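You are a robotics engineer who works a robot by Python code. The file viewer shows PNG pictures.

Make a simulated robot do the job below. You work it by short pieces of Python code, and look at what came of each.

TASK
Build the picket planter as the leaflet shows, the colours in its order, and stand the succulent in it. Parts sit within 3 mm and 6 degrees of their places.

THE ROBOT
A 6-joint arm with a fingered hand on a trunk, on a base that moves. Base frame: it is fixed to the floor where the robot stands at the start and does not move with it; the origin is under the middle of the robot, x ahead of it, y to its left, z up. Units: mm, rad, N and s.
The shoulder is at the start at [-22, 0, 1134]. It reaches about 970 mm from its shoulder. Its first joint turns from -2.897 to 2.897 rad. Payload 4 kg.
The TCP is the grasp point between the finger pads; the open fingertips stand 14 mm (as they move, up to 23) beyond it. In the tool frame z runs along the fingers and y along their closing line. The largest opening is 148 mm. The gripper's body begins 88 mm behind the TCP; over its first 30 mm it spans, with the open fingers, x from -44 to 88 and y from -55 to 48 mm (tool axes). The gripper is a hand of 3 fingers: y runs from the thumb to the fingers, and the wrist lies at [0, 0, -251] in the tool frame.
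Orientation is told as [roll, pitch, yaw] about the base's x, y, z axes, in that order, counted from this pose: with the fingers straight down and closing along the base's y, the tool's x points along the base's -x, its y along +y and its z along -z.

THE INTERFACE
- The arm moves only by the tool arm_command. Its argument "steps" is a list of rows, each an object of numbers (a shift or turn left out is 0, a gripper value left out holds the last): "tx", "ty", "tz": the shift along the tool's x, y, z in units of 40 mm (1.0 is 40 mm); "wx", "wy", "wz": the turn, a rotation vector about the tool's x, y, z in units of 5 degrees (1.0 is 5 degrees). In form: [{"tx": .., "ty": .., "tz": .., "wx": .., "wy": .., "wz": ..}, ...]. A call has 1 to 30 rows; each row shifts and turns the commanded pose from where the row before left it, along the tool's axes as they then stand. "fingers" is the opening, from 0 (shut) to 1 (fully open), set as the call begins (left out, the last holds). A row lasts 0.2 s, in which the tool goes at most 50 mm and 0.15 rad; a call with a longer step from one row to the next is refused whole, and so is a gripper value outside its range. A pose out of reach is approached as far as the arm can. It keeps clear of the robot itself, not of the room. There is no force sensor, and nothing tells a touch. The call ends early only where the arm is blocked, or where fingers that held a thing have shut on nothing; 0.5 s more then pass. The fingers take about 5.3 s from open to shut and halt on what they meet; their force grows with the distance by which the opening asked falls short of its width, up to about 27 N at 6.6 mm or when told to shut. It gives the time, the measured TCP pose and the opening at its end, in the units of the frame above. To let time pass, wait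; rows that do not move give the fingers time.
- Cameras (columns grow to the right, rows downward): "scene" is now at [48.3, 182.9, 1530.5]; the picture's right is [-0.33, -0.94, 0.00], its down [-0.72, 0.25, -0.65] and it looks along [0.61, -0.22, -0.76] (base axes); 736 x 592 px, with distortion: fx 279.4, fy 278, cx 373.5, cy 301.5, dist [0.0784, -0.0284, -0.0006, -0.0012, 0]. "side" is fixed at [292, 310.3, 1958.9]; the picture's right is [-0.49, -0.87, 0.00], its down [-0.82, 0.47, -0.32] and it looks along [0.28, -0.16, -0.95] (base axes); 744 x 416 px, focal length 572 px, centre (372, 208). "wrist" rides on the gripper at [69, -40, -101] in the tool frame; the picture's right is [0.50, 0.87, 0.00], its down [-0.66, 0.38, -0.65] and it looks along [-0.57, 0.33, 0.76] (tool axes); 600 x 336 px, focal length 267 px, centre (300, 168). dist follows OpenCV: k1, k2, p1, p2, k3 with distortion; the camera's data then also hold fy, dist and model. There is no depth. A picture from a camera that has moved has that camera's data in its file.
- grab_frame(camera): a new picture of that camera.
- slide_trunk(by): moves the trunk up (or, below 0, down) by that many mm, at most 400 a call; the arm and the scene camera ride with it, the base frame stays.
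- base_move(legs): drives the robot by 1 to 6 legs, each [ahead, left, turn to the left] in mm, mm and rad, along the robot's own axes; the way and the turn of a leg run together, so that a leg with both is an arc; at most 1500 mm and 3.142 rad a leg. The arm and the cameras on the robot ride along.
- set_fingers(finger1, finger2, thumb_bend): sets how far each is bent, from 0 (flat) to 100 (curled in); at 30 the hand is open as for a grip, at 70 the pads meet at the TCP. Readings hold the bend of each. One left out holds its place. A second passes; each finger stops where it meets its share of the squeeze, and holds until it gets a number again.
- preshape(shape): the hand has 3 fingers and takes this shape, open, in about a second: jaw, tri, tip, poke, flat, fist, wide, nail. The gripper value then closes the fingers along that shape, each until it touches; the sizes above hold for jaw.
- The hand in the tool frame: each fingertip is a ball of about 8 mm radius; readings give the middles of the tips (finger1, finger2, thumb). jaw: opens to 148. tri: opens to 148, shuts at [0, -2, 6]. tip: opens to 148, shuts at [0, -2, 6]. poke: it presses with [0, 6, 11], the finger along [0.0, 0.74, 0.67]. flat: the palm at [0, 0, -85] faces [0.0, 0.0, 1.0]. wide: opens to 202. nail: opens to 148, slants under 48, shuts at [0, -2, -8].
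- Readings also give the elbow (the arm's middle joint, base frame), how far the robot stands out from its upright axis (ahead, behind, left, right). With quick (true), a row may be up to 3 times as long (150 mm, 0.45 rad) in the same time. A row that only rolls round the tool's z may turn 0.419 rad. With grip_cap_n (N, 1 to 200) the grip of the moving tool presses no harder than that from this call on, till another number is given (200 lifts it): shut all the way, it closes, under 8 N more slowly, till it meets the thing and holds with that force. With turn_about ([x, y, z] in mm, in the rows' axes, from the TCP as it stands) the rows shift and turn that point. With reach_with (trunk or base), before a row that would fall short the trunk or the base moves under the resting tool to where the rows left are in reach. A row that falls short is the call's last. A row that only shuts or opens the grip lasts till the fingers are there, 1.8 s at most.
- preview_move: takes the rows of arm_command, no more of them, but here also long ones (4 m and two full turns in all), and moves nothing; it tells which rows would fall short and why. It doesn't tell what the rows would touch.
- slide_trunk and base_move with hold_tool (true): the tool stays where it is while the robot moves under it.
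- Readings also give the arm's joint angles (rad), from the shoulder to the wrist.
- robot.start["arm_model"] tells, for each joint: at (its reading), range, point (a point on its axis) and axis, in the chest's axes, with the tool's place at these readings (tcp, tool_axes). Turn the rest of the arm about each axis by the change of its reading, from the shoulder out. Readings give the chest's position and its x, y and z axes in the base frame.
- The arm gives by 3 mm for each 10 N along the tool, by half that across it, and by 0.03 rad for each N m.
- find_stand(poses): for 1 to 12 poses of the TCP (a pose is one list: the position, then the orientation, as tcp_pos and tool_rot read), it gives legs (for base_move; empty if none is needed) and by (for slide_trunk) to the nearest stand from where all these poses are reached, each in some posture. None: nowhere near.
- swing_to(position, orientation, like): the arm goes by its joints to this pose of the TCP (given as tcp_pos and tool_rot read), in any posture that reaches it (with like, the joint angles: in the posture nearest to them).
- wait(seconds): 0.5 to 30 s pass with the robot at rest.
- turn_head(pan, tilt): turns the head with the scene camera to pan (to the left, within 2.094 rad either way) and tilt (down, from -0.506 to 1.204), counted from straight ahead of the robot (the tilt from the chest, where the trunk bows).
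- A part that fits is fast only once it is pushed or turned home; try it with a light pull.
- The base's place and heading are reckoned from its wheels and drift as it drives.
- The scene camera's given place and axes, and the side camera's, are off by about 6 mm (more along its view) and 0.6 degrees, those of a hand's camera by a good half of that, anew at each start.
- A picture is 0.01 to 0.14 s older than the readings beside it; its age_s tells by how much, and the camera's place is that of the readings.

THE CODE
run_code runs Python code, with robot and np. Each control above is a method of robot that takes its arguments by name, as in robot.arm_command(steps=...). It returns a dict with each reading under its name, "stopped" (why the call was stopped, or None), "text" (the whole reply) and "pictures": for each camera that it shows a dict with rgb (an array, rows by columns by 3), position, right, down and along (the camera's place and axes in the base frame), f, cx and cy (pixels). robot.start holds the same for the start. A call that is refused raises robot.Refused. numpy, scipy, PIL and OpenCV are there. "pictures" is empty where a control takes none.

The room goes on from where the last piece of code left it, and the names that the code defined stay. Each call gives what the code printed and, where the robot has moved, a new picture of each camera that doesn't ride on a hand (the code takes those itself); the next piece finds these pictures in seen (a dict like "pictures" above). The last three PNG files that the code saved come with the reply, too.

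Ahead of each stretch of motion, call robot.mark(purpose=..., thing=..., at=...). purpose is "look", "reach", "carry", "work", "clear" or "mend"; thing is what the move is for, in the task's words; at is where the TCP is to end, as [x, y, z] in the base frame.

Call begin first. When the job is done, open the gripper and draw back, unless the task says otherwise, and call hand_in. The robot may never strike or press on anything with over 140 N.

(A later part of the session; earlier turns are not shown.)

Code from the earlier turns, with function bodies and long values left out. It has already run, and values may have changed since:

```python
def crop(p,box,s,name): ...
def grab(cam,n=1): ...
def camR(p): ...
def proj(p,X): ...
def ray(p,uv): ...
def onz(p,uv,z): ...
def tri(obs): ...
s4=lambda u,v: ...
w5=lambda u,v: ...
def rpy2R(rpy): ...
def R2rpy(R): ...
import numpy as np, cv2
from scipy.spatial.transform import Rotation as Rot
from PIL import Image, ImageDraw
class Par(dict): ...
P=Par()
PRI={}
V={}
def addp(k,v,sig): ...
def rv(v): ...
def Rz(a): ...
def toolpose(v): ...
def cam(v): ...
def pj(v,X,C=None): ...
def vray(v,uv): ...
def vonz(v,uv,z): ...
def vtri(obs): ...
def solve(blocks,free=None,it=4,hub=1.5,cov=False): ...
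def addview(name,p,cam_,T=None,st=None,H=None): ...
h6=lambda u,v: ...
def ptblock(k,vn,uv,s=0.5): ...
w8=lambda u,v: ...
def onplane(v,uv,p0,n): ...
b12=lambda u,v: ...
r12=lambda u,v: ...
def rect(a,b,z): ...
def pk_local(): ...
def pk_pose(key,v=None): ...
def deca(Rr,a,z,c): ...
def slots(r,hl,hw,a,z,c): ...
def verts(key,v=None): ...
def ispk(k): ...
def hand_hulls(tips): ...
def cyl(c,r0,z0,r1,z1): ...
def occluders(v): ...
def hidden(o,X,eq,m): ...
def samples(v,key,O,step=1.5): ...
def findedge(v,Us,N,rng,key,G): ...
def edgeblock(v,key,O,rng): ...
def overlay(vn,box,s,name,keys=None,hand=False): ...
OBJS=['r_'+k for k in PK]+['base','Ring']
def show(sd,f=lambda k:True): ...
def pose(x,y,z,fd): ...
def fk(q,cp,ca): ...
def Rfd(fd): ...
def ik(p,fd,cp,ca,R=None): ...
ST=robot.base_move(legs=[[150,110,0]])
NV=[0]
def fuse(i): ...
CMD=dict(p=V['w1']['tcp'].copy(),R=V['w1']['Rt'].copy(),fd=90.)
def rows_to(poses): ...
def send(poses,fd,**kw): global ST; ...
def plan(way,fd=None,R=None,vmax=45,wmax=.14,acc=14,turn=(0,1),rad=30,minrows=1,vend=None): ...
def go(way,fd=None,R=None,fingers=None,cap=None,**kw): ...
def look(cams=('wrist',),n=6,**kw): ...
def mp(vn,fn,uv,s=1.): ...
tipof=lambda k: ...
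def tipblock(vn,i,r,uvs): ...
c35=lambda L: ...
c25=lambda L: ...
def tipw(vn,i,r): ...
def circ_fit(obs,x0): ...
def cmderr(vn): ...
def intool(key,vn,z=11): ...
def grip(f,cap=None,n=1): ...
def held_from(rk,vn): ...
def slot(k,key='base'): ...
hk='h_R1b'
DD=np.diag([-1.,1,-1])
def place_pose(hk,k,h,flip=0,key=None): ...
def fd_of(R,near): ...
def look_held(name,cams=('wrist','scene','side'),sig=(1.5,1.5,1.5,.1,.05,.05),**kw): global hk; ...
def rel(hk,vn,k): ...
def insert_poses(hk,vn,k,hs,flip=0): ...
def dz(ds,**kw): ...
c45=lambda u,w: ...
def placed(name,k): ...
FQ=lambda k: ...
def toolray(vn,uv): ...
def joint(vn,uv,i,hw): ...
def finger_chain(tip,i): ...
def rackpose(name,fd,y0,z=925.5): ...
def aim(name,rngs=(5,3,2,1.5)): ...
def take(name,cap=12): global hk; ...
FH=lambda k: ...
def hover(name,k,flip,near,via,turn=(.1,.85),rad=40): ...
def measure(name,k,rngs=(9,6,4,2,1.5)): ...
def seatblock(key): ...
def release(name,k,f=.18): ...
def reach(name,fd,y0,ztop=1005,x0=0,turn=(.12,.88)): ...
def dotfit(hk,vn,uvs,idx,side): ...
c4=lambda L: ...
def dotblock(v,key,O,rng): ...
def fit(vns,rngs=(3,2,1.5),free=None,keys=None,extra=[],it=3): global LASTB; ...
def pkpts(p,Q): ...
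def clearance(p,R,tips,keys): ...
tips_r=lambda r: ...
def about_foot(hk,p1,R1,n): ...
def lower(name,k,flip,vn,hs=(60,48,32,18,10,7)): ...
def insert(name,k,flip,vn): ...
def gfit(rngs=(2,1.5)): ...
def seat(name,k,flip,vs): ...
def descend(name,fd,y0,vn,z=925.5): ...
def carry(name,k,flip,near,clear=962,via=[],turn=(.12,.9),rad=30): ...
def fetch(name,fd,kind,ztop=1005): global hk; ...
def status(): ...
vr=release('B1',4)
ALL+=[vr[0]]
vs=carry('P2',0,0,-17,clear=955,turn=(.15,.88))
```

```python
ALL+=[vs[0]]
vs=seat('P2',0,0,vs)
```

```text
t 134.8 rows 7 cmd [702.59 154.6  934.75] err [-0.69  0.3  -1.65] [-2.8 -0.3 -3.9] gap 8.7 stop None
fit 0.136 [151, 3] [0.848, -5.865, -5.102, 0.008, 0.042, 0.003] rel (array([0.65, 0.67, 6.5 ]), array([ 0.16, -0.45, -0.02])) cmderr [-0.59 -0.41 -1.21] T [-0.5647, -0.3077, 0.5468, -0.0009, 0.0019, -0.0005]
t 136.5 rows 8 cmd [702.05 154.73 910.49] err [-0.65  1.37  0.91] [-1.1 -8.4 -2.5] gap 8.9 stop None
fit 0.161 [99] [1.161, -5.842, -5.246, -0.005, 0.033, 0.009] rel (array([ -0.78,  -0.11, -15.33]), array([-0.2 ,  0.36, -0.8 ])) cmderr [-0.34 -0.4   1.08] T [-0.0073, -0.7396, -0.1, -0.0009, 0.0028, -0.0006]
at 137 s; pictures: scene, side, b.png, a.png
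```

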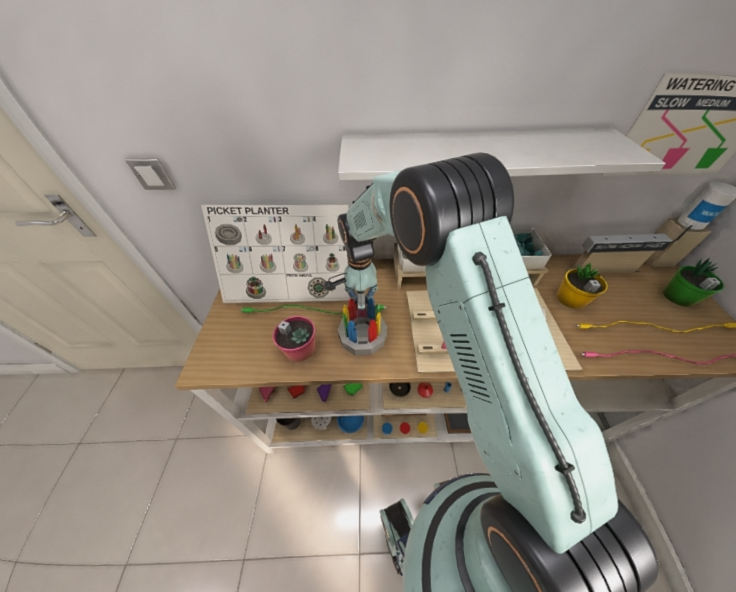

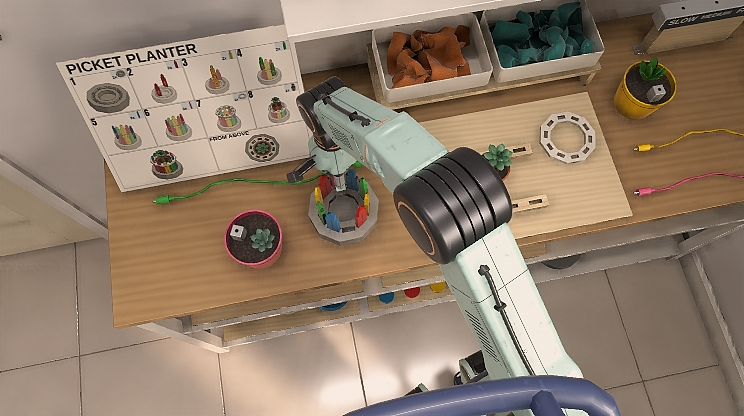

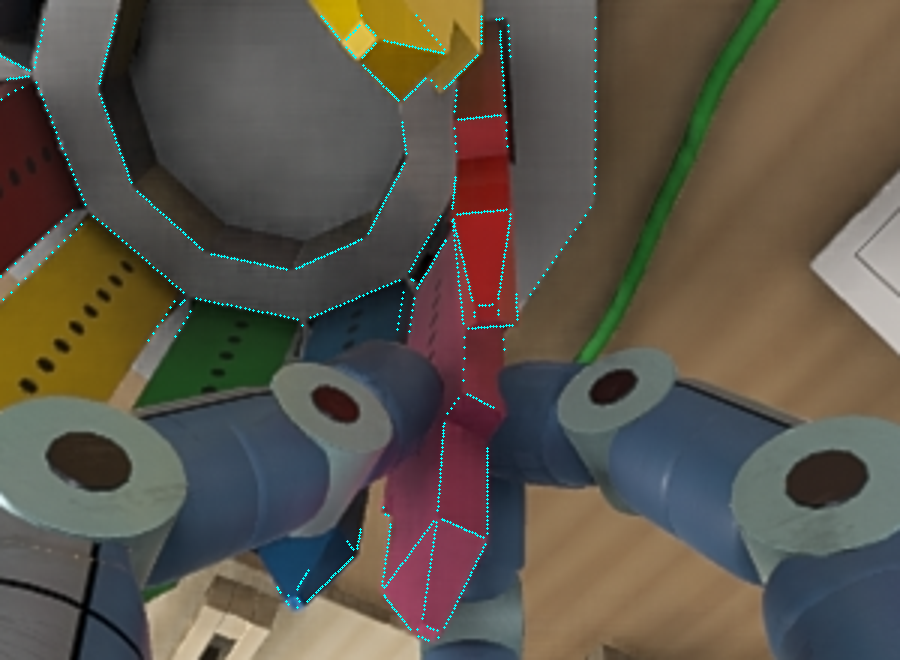

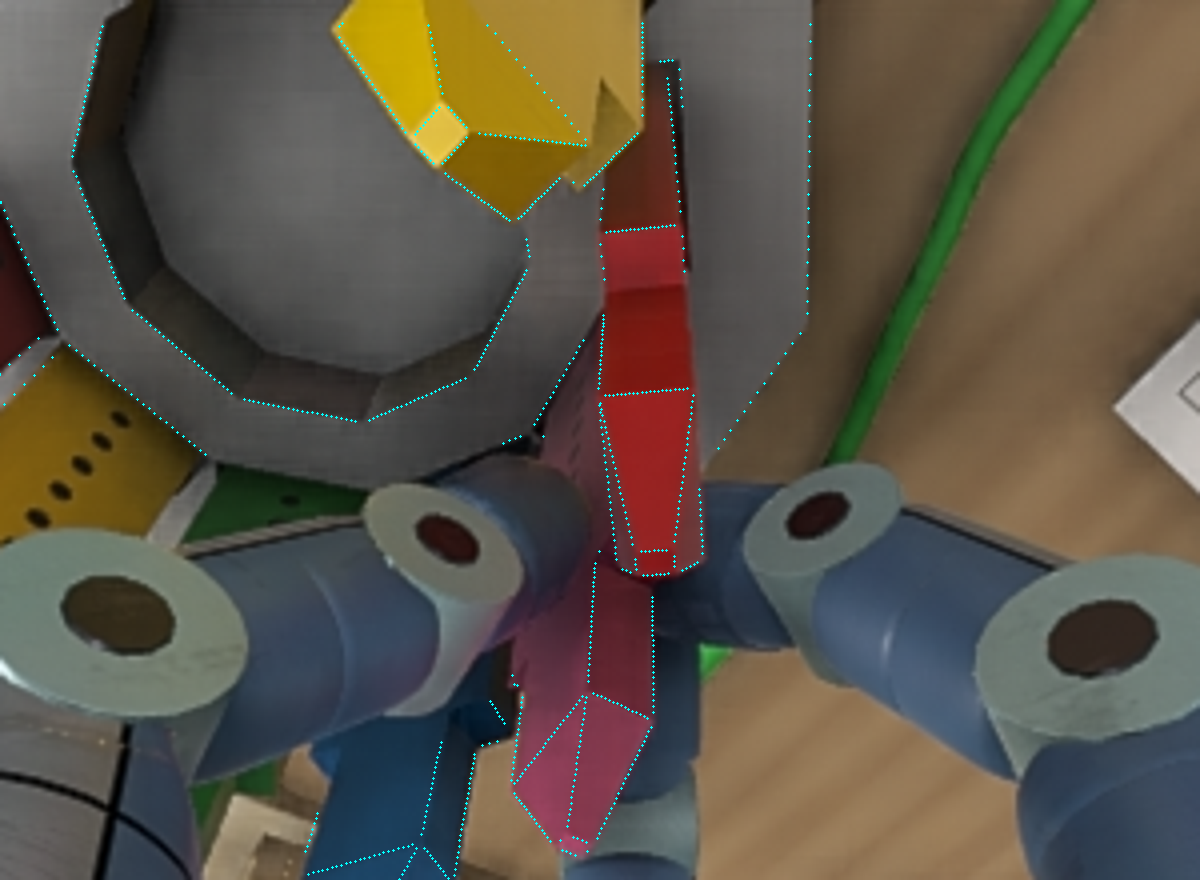

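```python
vr=release('P2',0); ALL+=[vr[0]]
assert rel('p_P2',vr[0],0)[0][2]<-14.3
fetch('P1',-18.2,'A'); P[hk][:]=[.3,-5,-4.4,0,.05,0]
vs=carry('P1',5,0,163,clear=950,turn=(.1,.93))
```

```text
t 137.6 rows 1 cmd [702.05 154.73 910.49] err [-0.05  0.17 -0.89] [-2.7 -6.9 -1.5] gap 27.4 stop None
[63.0, 63.0, 63.0] [[17.5, 10.0, 6.7], [-18.3, 11.6, 4.9], [-0.5, -23.1, 5.7]]
seated 0.165 (array([  0.28,   0.14, -15.29]), array([-0.02, -0.4 , -0.52])) T [0.4713, 0.3954, -0.862, -0.0003, 0.002, -0.0001]
t 140.9 rows 14 cmd [520.55 -36.32 906.5 ] err [-0.65  0.62 -1.9 ] [2.2 3.5 1.4] gap 26.6 stop None
in tool [ -0.06  -3.88 -14.46] 0.093
t 142.4 rows 1 cmd [520.55 -36.32 906.5 ] err [-0.65  0.62 -1.9 ] [2.8 5.4 1.4] gap 10.3 stop None
[70.0, 71.0, 67.0] [[7.8, 5.8, 2.7], [-6.4, 6.1, 3.9], [0.4, -12.1, 5.1]]
exp [0.434, -3.34, -3.222, 0.002, 0.007, -0.001]
0.101 [0.795, -3.755, -5.745, 0.002, 0.013, -0.011]
to [ 600.    185.93 1001.72] 163.4
clearance [5.63 5.2  8.02] [ 6.2   5.98 11.58]
t 148.4 rows 28 cmd [ 600.    185.93 1001.72] err [-0.3   0.07 -1.62] [-4.9 -5.8 -5.1] gap 9.5 stop None
fit 0.147 [204, 3, 9] [0.306, -5.18, -4.91, -0.011, 0.052, -0.01] rel (array([ 0.04,  0.28, 72.85]), array([-0.11, -0.49, -0.9 ])) cmderr [-0.71 -0.42 -1.7 ] T [0.0986, -1.1403, -0.6579, 0.0003, 0.0015, 0.0009]
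at 148 s; pictures: scene, side, c.png, b.png, a.png
```

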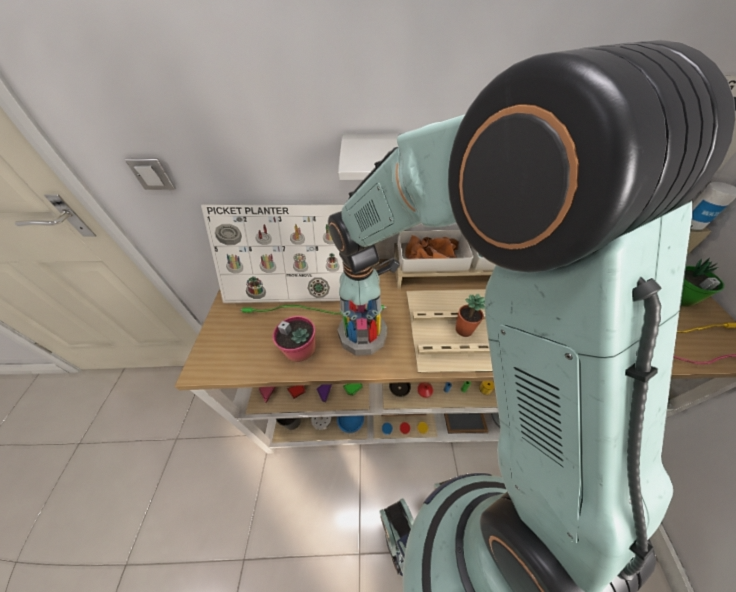

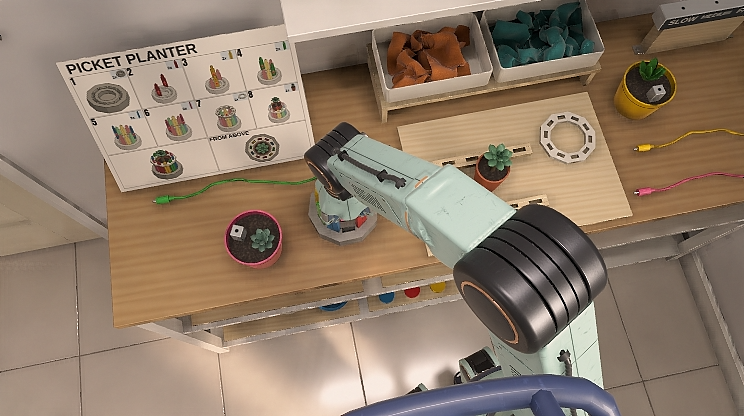

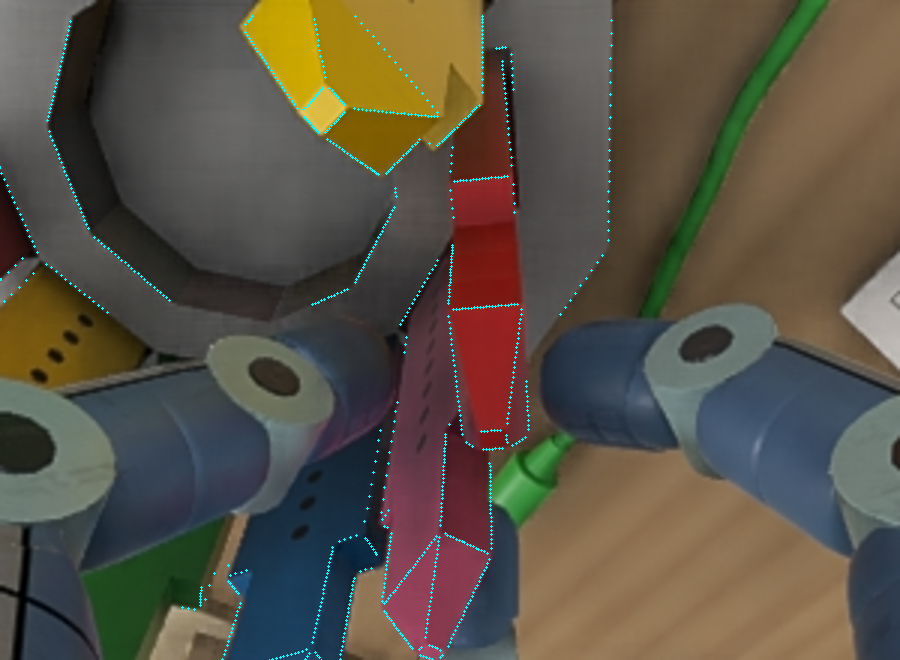

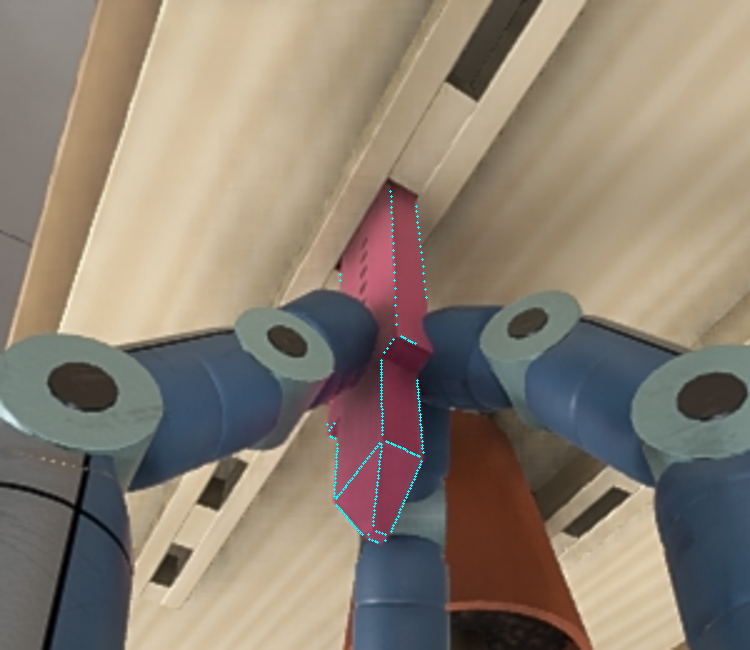

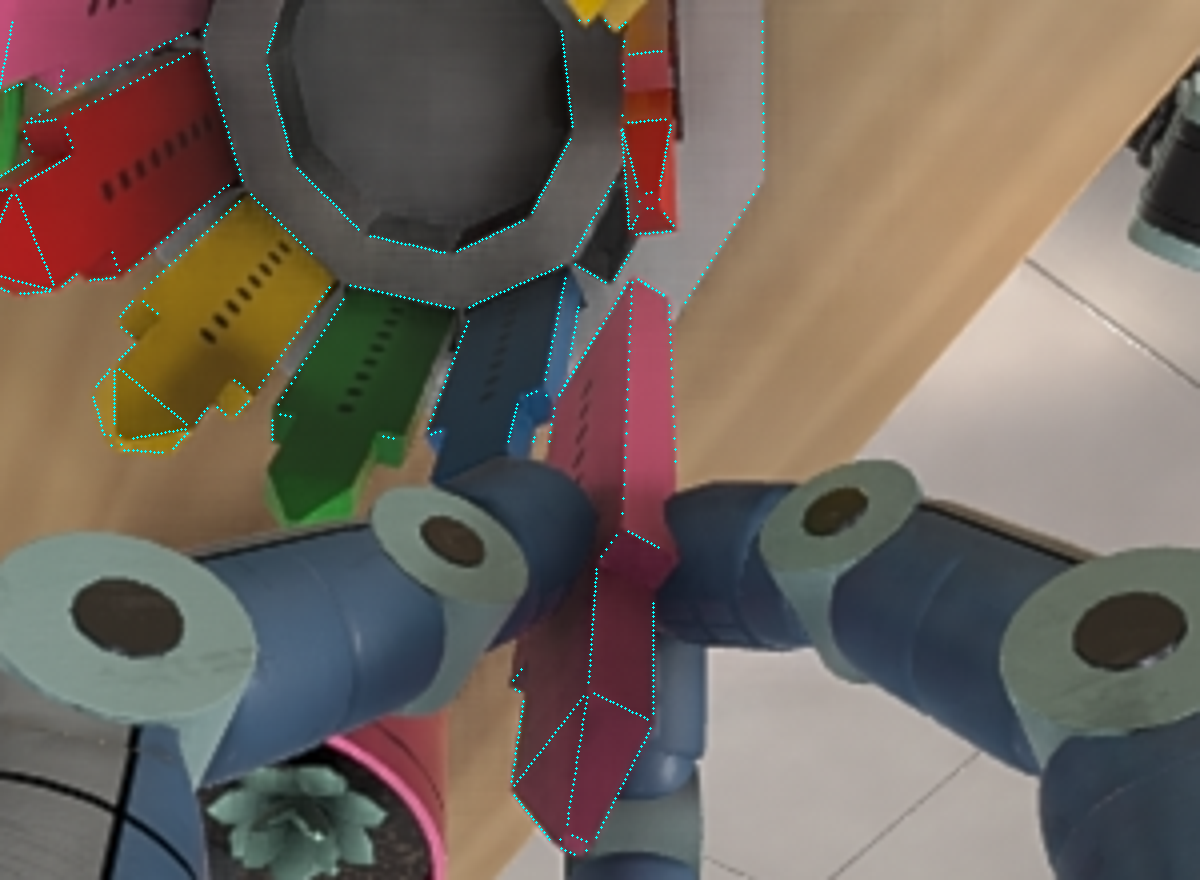

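```python
ALL+=[vs[0]]
vs=seat('P1',5,0,vs)
assert rel(hk,vs[0],5)[0][2]<-14
vr=release('P1',5); ALL+=[vr[0]]
gfit((3,2,1.5)); status(); print(P['Dr'],P['Ring'],P['Db'])
ringviews=[n for n in V if n[0]=='w' and 'Ring' in V[n]['objs'] and (lambda u:0<u[0]<600 and 0<u[1]<336)(pj(V[n],P['Ring'][:3])[0])]
print([(n,np.linalg.norm(cam(V[n])[0]-P['Ring'][:3]).round()) for n in ringviews])
def ringdraw(vn,box,s,name,hs=(4,6,8)):
    v=V[vn]; im=Image.fromarray(v['rgb']).crop(box); im=im.resize((int(im.width*s),int(im.height*s)),Image.BICUBIC); D=ImageDraw.Draw(im); X=verts('Ring',v)[:20]
    for h,c in zip((0,)+tuple(hs),('cyan','red','lime','blue')):
        for u in (pj(v,X-[0,0,h])-box[:2])*s: D.ellipse([u[0]-2,u[1]-2,u[0]+2,u[1]+2],fill=c)
    im.save(name)
ringdraw('w3',(310,165,420,260),10,'b.png')
```

```text
t 150.1 rows 7 cmd [600.4  186.21 934.54] err [-1.2  -1.11 -2.44] [-1.4 -2.5 -0.6] gap 9.5 stop None
fit 0.198 [148, 8] [0.193, -5.185, -4.826, -0.014, 0.053, -0.012] rel (array([ 0.07, -0.55,  5.59]), array([-0.15, -0.1 , -0.03])) cmderr [-0.29 -0.62 -1.69] T [-0.0138, 0.3049, 0.4311, -0.0008, -0.0002, 0.0008]
t 151.9 rows 8 cmd [600.02 186.24 911.12] err [-0.52 -0.04 -0.52] [ 0.1 -6.3  0.2] gap 9.8 stop None
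fit 0.2 [112] [1.027, -5.571, -5.444, -0.004, 0.047, -0.005] rel (array([ -0.94,  -0.4 , -15.18]), array([-0.47,  0.31,  0.47])) cmderr [-0.71 -0.03  0.3 ] T [-0.6008, 0.0675, 0.4726, 0.0002, 0.0003, -0.0002]
t 153.1 rows 1 cmd [600.02 186.24 911.12] err [-0.52  0.16 -1.82] [ 0.1 -6.3  0.2] gap 26.8 stop None
[63.0, 63.0, 63.0] [[18.1, 9.9, 6.1], [-17.9, 10.6, 6.0], [-0.4, -22.2, 7.0]]
seated 0.18 (array([ -0.02,  -0.04, -15.68]), array([-0.23,  0.02,  0.23])) T [-0.4389, 0.3565, 0.134, 0.0003, 0.0009, -0.0011]
0.106
Ring [558.241, -333.247, 837.747, -0.318, 0.0, 0.0] +- [0.247, 0.257, 0.31, 0.001, 0.0, 0.0]
base [650.413, 170.579, -0.29] +- [0.116, 0.115, 0.001]
c_wrist [-6.133, -0.719, 4.047, -0.005, -0.004, -0.001, -0.0] +- [0.113, 0.108, 0.263, 0.0, 0.001, 0.001, 0.0]
zb [854.701] +- [0.265]
zs_rack [908.545] +- [0.269]
p_R1 1 [  0.29   0.2  -15.77] [ 0.    0.04 -0.14]
p_R2 6 [ -0.19  -0.06 -15.81] [ 0.01  0.06 -0.9 ]
p_Y1 7 [  0.57   0.12 -15.66] [-0.01 -0.03  0.51]
p_Y2 2 [  0.36  -0.07 -15.78] [ 0.11 -0.04  0.19]
p_G2 8 [  0.25   0.24 -15.73] [-0.05 -0.03 -0.03]
p_G1 3 [  0.29  -0.19 -15.71] [-0.01  0.   -0.39]
p_B2 9 [ -0.17   0.18 -15.49] [ 0.29 -0.14 -0.01]
p_B1 4 [  0.26  -0.25 -15.8 ] [ 0.   -0.05  0.07]
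p_P2 0 [  0.32   0.2  -15.69] [-0.1  -0.05 -0.02]
p_P1 5 [ -0.05  -0.04 -15.81] [-0.29  0.14  0.21]
[61.93 40.01  8.47  4.18  6.  ] [ 558.24 -333.25  837.75   -0.32    0.      0.  ] [73.48 32.01 13.58  5.39 33.76]
[('w0', np.float64(497.0)), ('w2', np.float64(344.0)), ('w3', np.float64(307.0)), ('w4', np.float64(307.0)), ('w5', np.float64(335.0)), ('w18', np.float64(478.0)), ('w19', np.float64(460.0)), ('w22', np.float64(610.0)), ('w23', np.float64(586.0)), ('w24', np.float64(586.0)), ('w25', np.float64(583.0)), ('w26', np.float64(576.0)), ('w27', np.float64(576.0)), ('w28', np.float64(312.0)), ('w29', np.float64(283.0)), ('w30', np.float64(683.0)), ('w31', np.float64(666.0)), ('w34', np.float64(449.0)), ('w35', np.float64(423.0)), ('w36', np.float64(579.0)), ('w37', np.float64(550.0)), ('w38', np.float64(542.0)), ('w39', np.float64(541.0)), ('w42', np.float64(674.0)), ('w43', np.float64(646.0)), ('w44', np.float64(641.0)), ('w45', np.float64(640.0)), ('w46', np.float64(247.0)), ('w47', np.float64(247.0)), ('w48', np.float64(611.0)), ('w58', np.float64(375.0)), ('w59', np.float64(375.0)), ('w60', np.float64(631.0)), ('w61', np.float64(606.0)), ('w62', np.float64(599.0)), ('w63', np.float64(597.0)), ('w64', np.float64(409.0)), ('w65', np.float64(408.0))]
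at 153 s; pictures: scene, side, a.png, c.png, b.png
```

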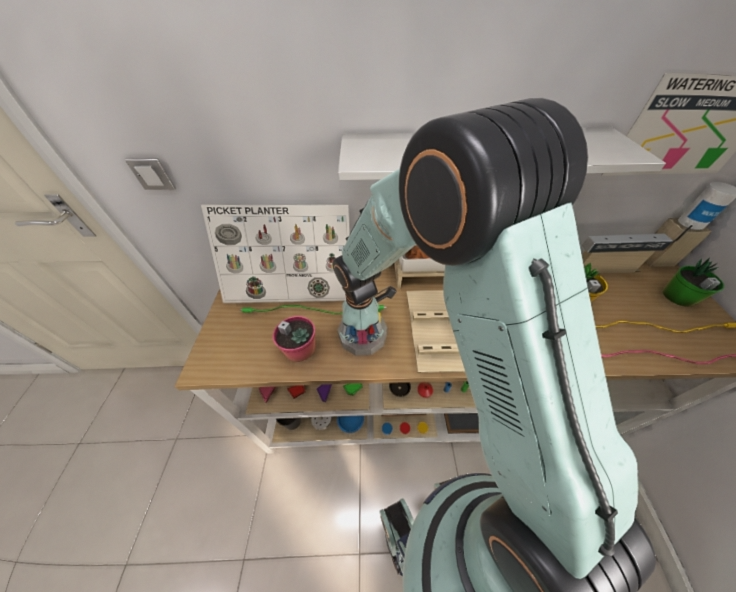

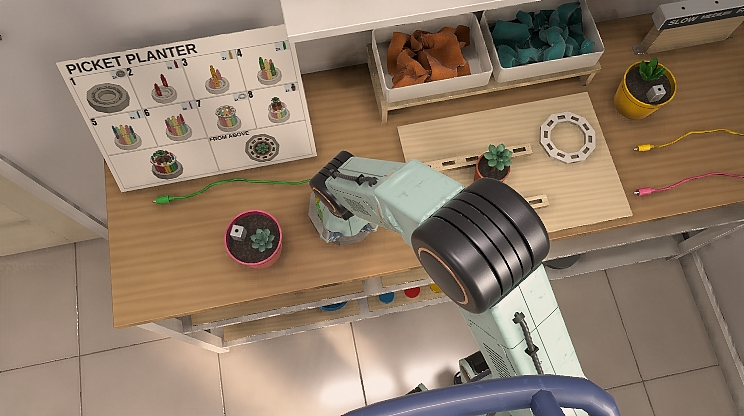

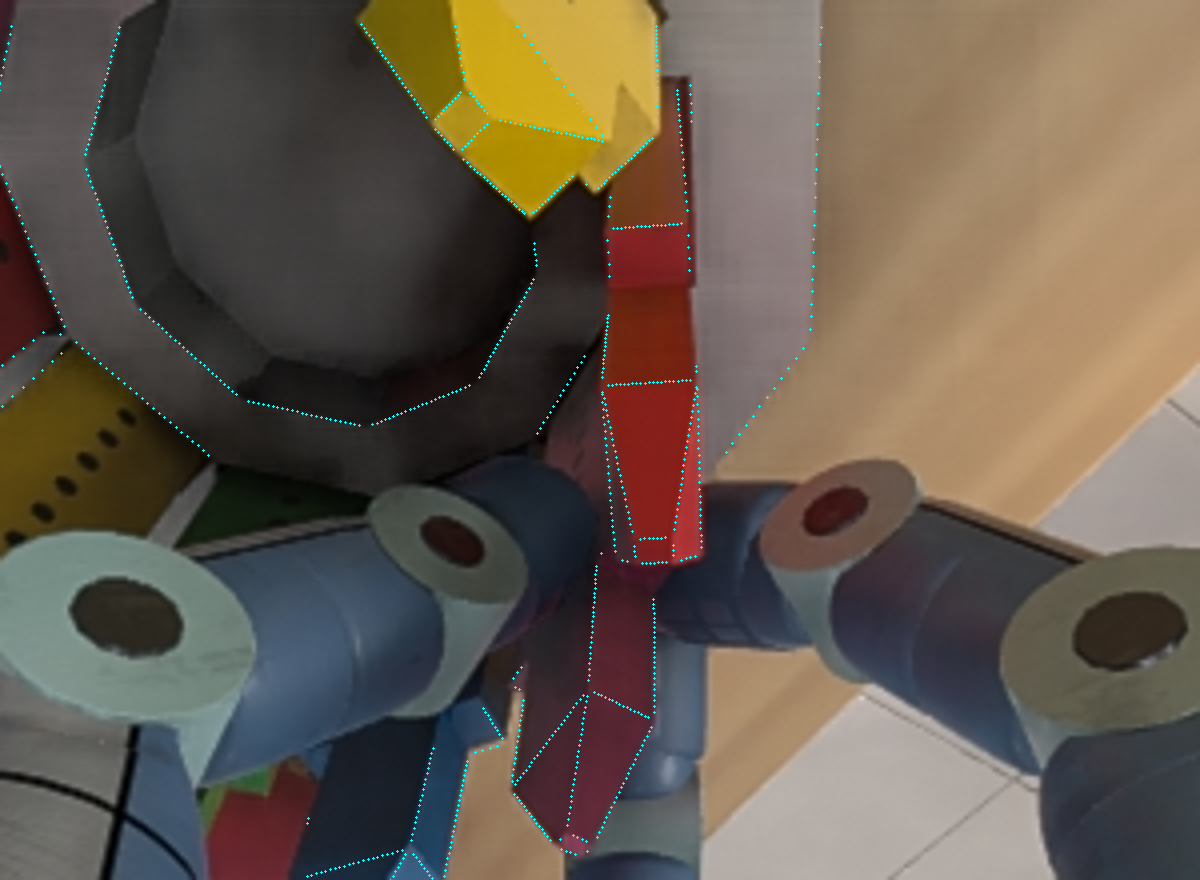

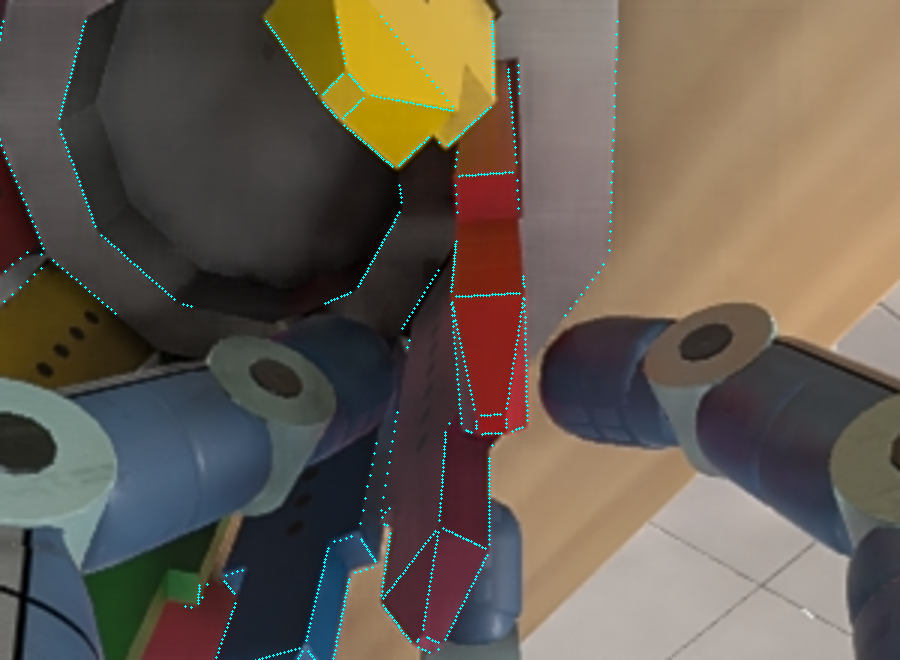

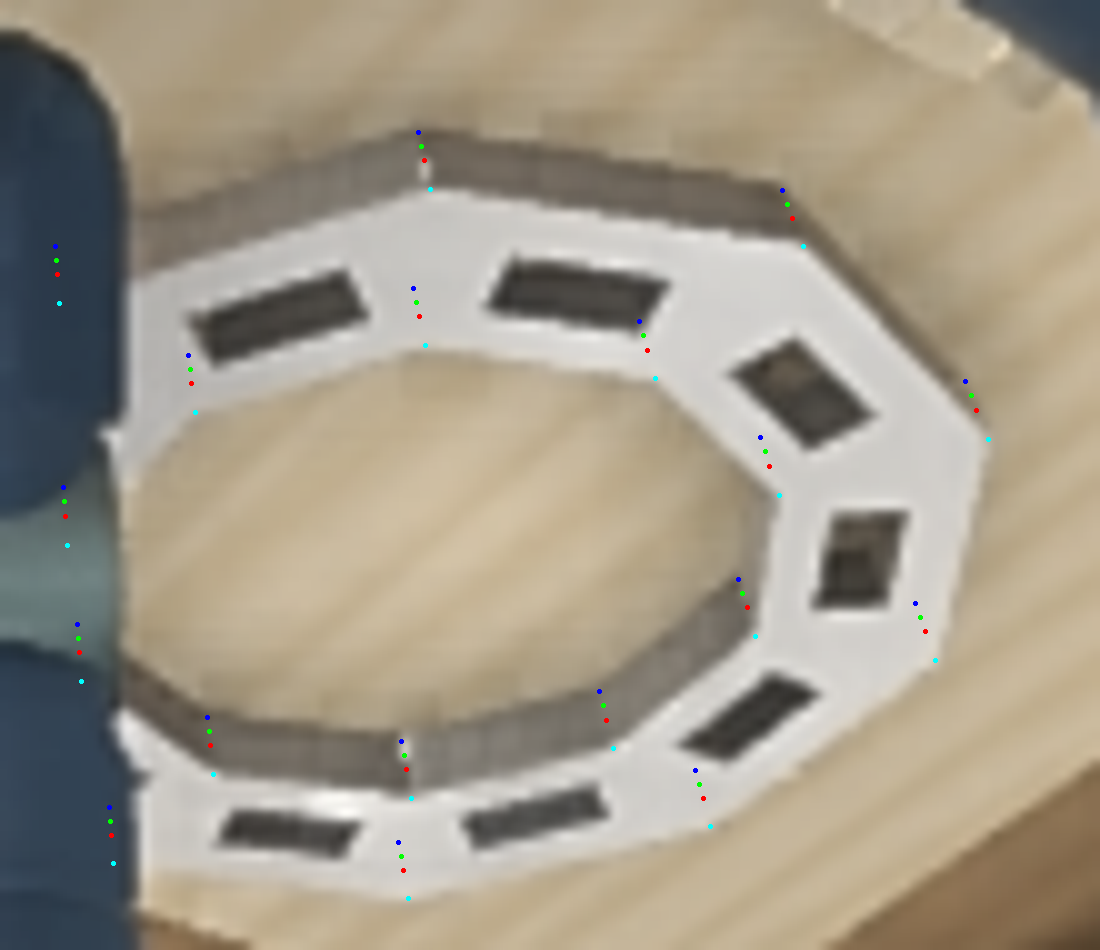

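```python
P['Dr'][4]=8.8; PRI['Dr'][0][4]=8.8
rc=P['Ring'][:2]+[.6,0]
robot.mark(purpose='reach',thing='top ring',at=[*rc,844.])
go([[*CMD['p'][:2],1020],[*rc,1020],[*rc,872]],fd=89.8,R=Rfd(89.8),fingers=.92,turn=(.09,.85),rad=45,acc=11,minrows=21)
print(ST['fingertips'])
vs=look(('wrist','scene','side'))
sd,m=fit(vs[:2],(5,3,2,1.5),free=lambda k:k[:2] in('T_','H_')); t,Rm=toolpose(V[vs[0]]); print(m,cmderr(vs[0]),Rm.T@(P['Ring'][:3]-t),P['T_'+vs[0][1:]].round(4).tolist())
overlay(vs[0],(0,0,600,336),2.3,'a.png',hand=True); ringdraw(vs[0],(170,0,440,220),4.5,'b.png',(8,9,10))
```

```text
t 157.7 rows 21 cmd [ 558.84 -333.25  872.  ] err [-1.24 -0.65 -1.5 ] [-3.  -1.   1.5] gap 135.3 stop None
[[66.0, 37.9, 5.8], [-66.7, 38.2, 5.6], [-0.6, -75.9, 6.5]]
0.12558962287445147 (array([ 0.16,  0.14, -0.96]), array([-0., -0.,  0.])) [ 0.81 -0.1  33.29] [0.8634, 0.8429, -0.3089, 0.0014, -0.0003, -0.0011]
at 158 s; pictures: scene, side, a.png, b.png
```

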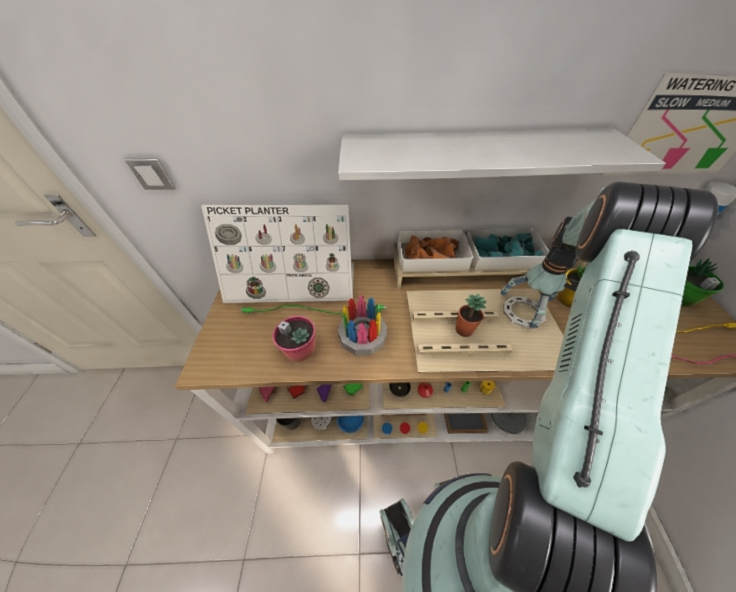

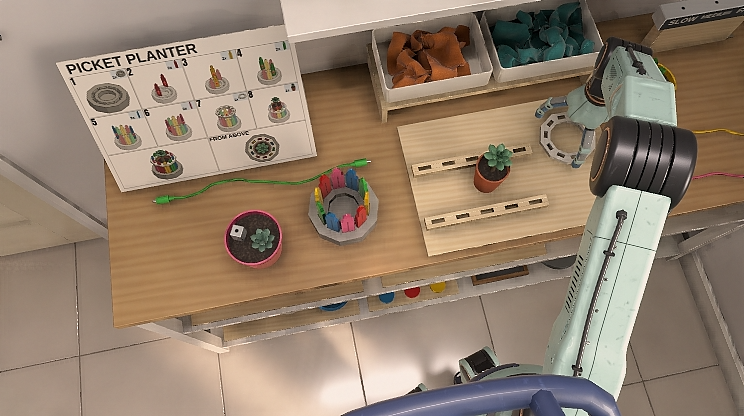

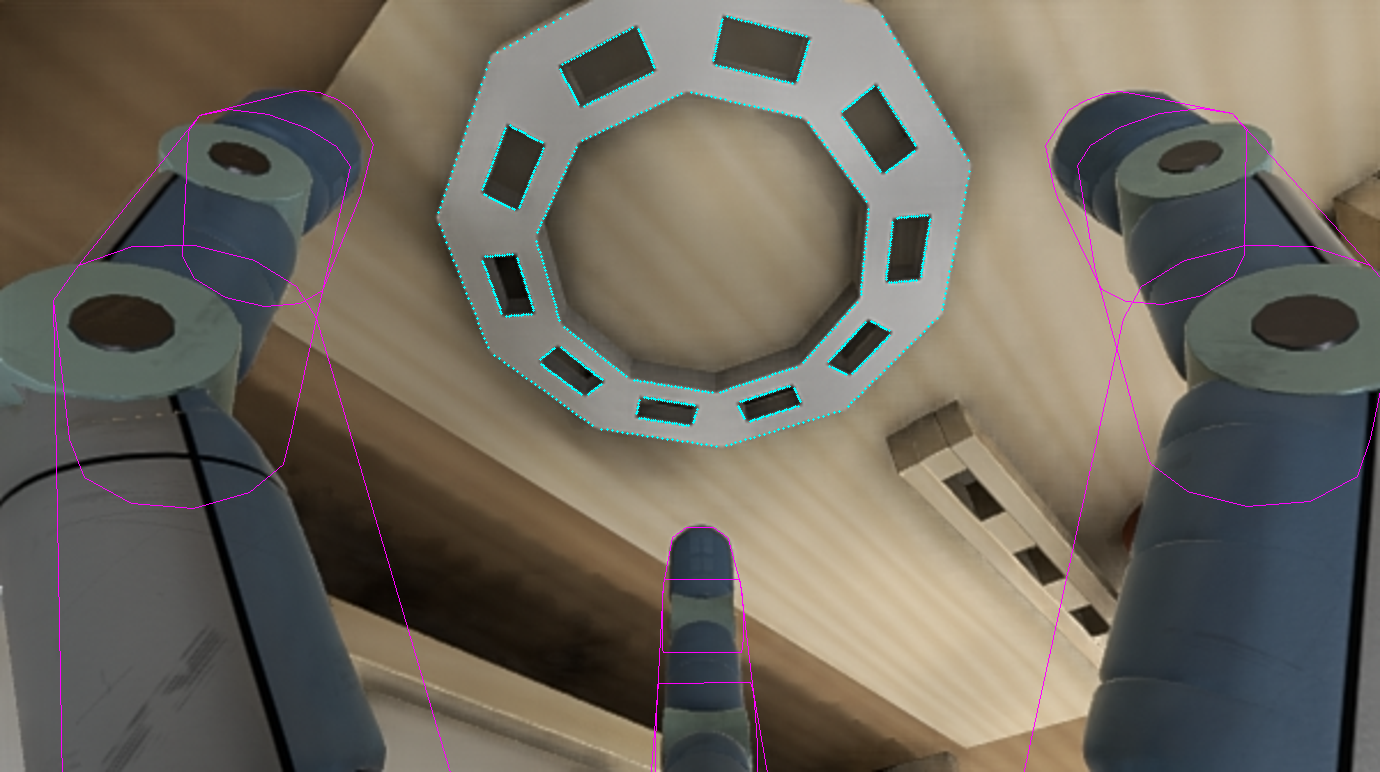

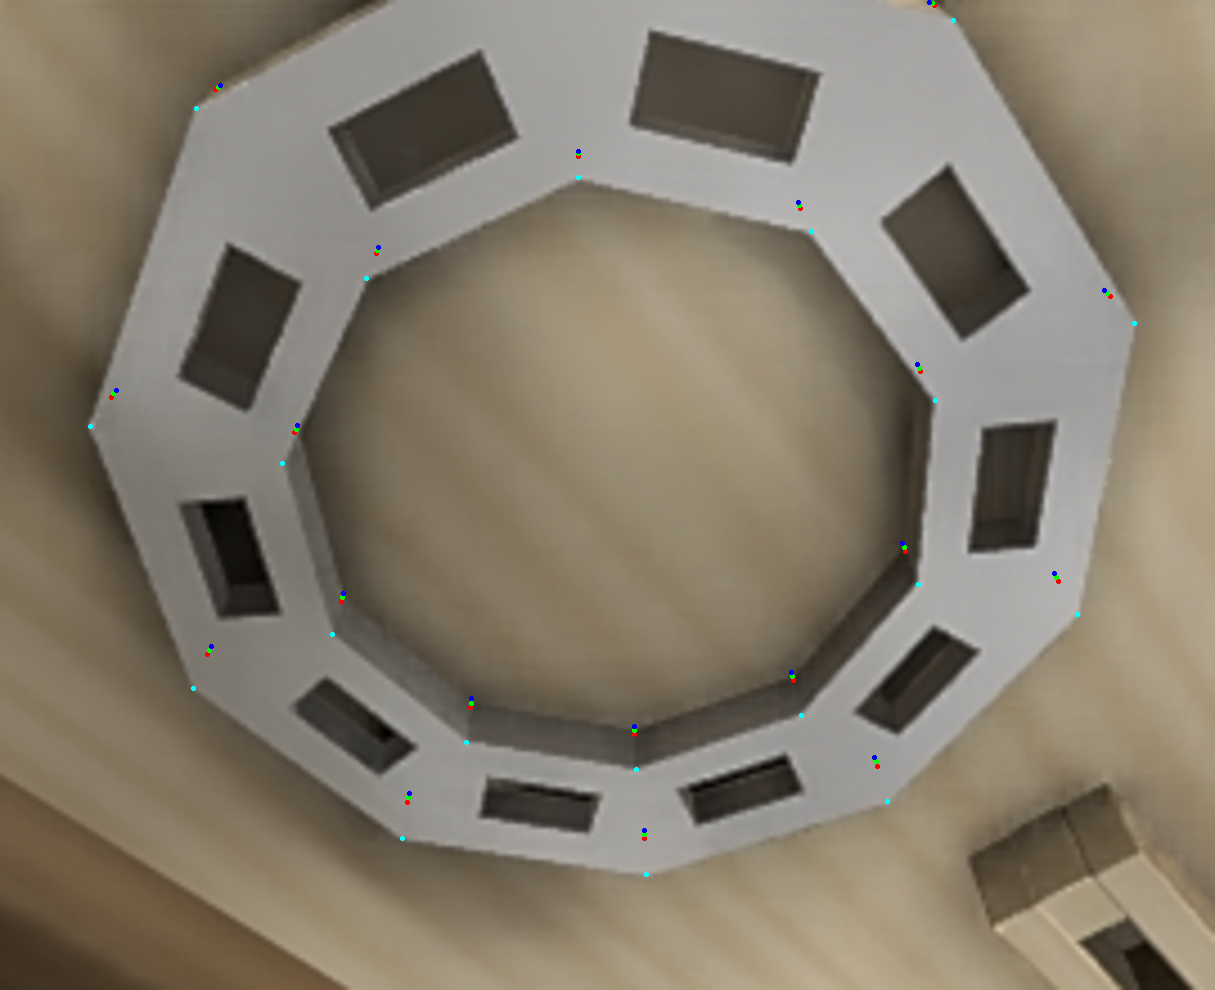

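```python
ALL+=vs[:2]; P['Dr'][4]=9; PRI['Dr'][0][4]=9
e,er=cmderr(vs[0]); tg=np.r_[P['Ring'][:2]-e[:2],843.]
go([tg],vmax=14,acc=5)
vs=look(('wrist','scene'))
sd,m=fit(vs[:2],(5,3,2,1.5),free=lambda k:k[:2] in('T_','H_')); t,Rm=toolpose(V[vs[0]]); print(m,cmderr(vs[0]),Rm.T@(P['Ring'][:3]-t),ST['fingertips'])
overlay(vs[0],(0,0,600,336),2.3,'a.png')
```

```text
t 159.0 rows 5 cmd [ 558.08 -333.38  843.  ] err [ 0.12  1.18 -0.9 ] [-3.  -2.   1.5] gap 135.3 stop None
0.13783756160977917 (array([-0.2 ,  0.51,  0.18]), array([-0., -0.,  0.])) [-0.35 -0.36  5.43] [[66.0, 37.9, 5.8], [-66.7, 38.2, 5.6], [-0.6, -75.9, 6.5]]
at 159 s; pictures: scene, side, a.png
```

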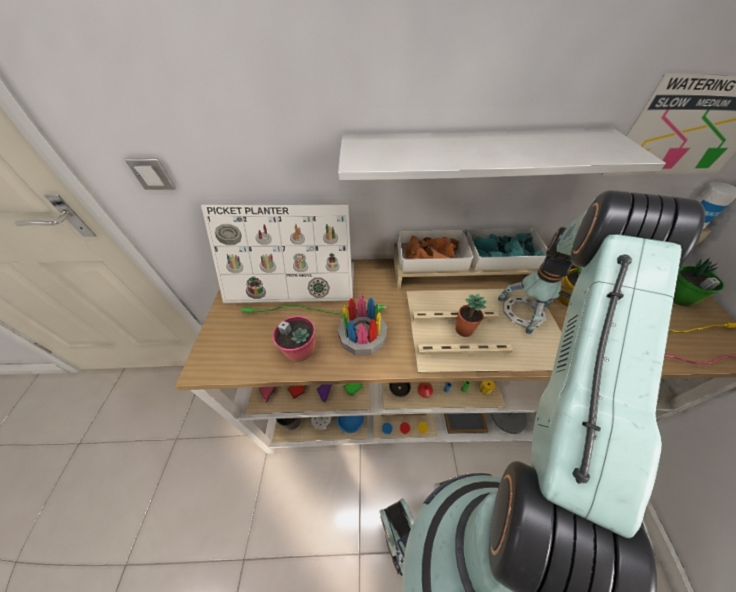

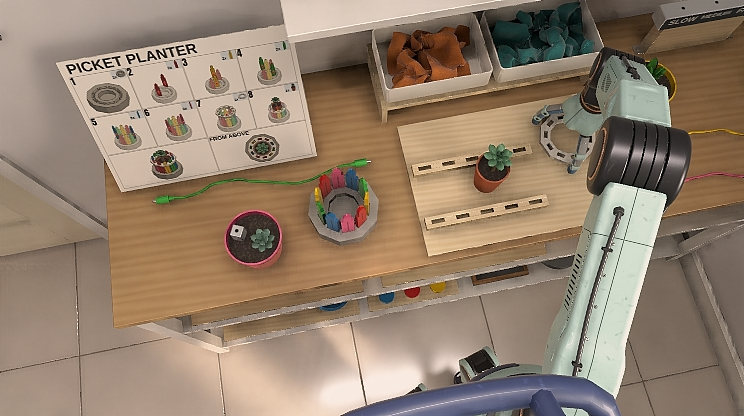

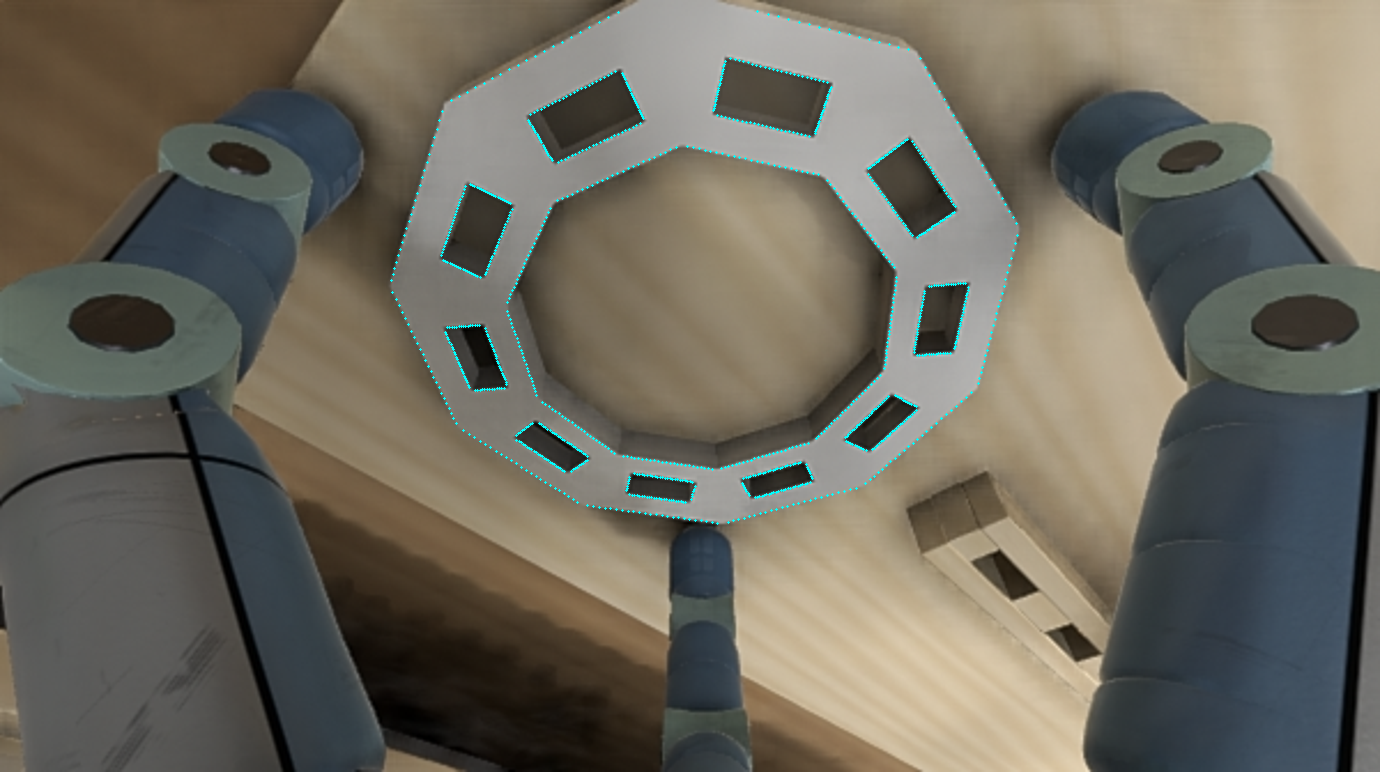

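```python
ALL+=vs[:1]
send([(CMD['p']-[0,0,.8],CMD['R'])]*7,CMD['fd'],fingers=0.,grip_cap_n=10); print(ST['bend'],ST['fingertips'])
def ring_from(vn,key='Ring'):
    t,R=toolpose(V[vn]); q=P[key]; M=DD@R.T@Rz(q[3]); a=np.arctan2(M[1,0],M[0,0]); w=Rot.from_matrix(M@Rz(-a)).as_rotvec(); return np.r_[R.T@(q[:3]-t),a,w[:2]]
OBJS.remove('Ring'); rk='RingH0'; addp(rk,ring_from(vs[0]),1)
def ring_world(rk,vn):
    q=P[rk]; t,R=toolpose(V[vn]); return t+R@q[:3],R@DD@rv([q[4],q[5],0])@Rz(q[3])
def ring_look(rngs=(8,5,3,1.5),cams=('wrist',)):
    global rk
    vs=look(cams); k='RingH'+str(NV[0]); addp(k,P[rk],[3,3,3,.1,.1,.1]); rk=k
    for n in vs: V[n]['objs'].append(rk)
    sd,m=fit(vs,rngs,free=lambda k:k[:2] in('T_','H_') or k==rk); print('ring',round(m,3),P[rk].round(3).tolist(),'T',P['T_'+vs[0][1:]].round(4).tolist()); return vs
vs=ring_look(); overlay(vs[0],(0,0,600,336),2,'b.png')
assert 105<ST['finger_gap']<126
robot.mark(purpose='carry',thing='top ring',at=[*P['base'][:2],930.])
dz([3,9,18,30,40])
vs=ring_look(); overlay(vs[0],(0,0,600,336),2,'a.png'); print(ST['fingertips'])
```

```text
t 161.6 rows 7 cmd [ 558.08 -333.38  842.2 ] err [0.12 1.28 0.  ] [-1.  -2.   1.5] gap 115.4 stop None
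[39.0, 39.0, 39.0] [[56.6, 33.3, 6.3], [-56.4, 32.9, 5.9], [0.3, -65.9, 7.2]]
ring 0.155 [0.703, -1.491, 4.953, -0.313, 0.005, 0.003] T [0.0, 0.0, 0.0, -0.0, 0.0, -0.0]
t 163.0 rows 5 cmd [ 558.08 -333.38  882.2 ] err [-1.38  0.38 -1.7 ] [-3.  -2.   1.5] gap 115.3 stop None
ring 0.179 [0.684, -1.567, 5.023, -0.313, 0.007, 0.003] T [0.0, -0.0, -0.0, -0.0, 0.0, -0.0]
[[56.6, 33.3, 6.3], [-56.4, 32.9, 5.9], [0.3, -65.9, 7.2]]
at 163 s; pictures: scene, side, b.png, a.png
```

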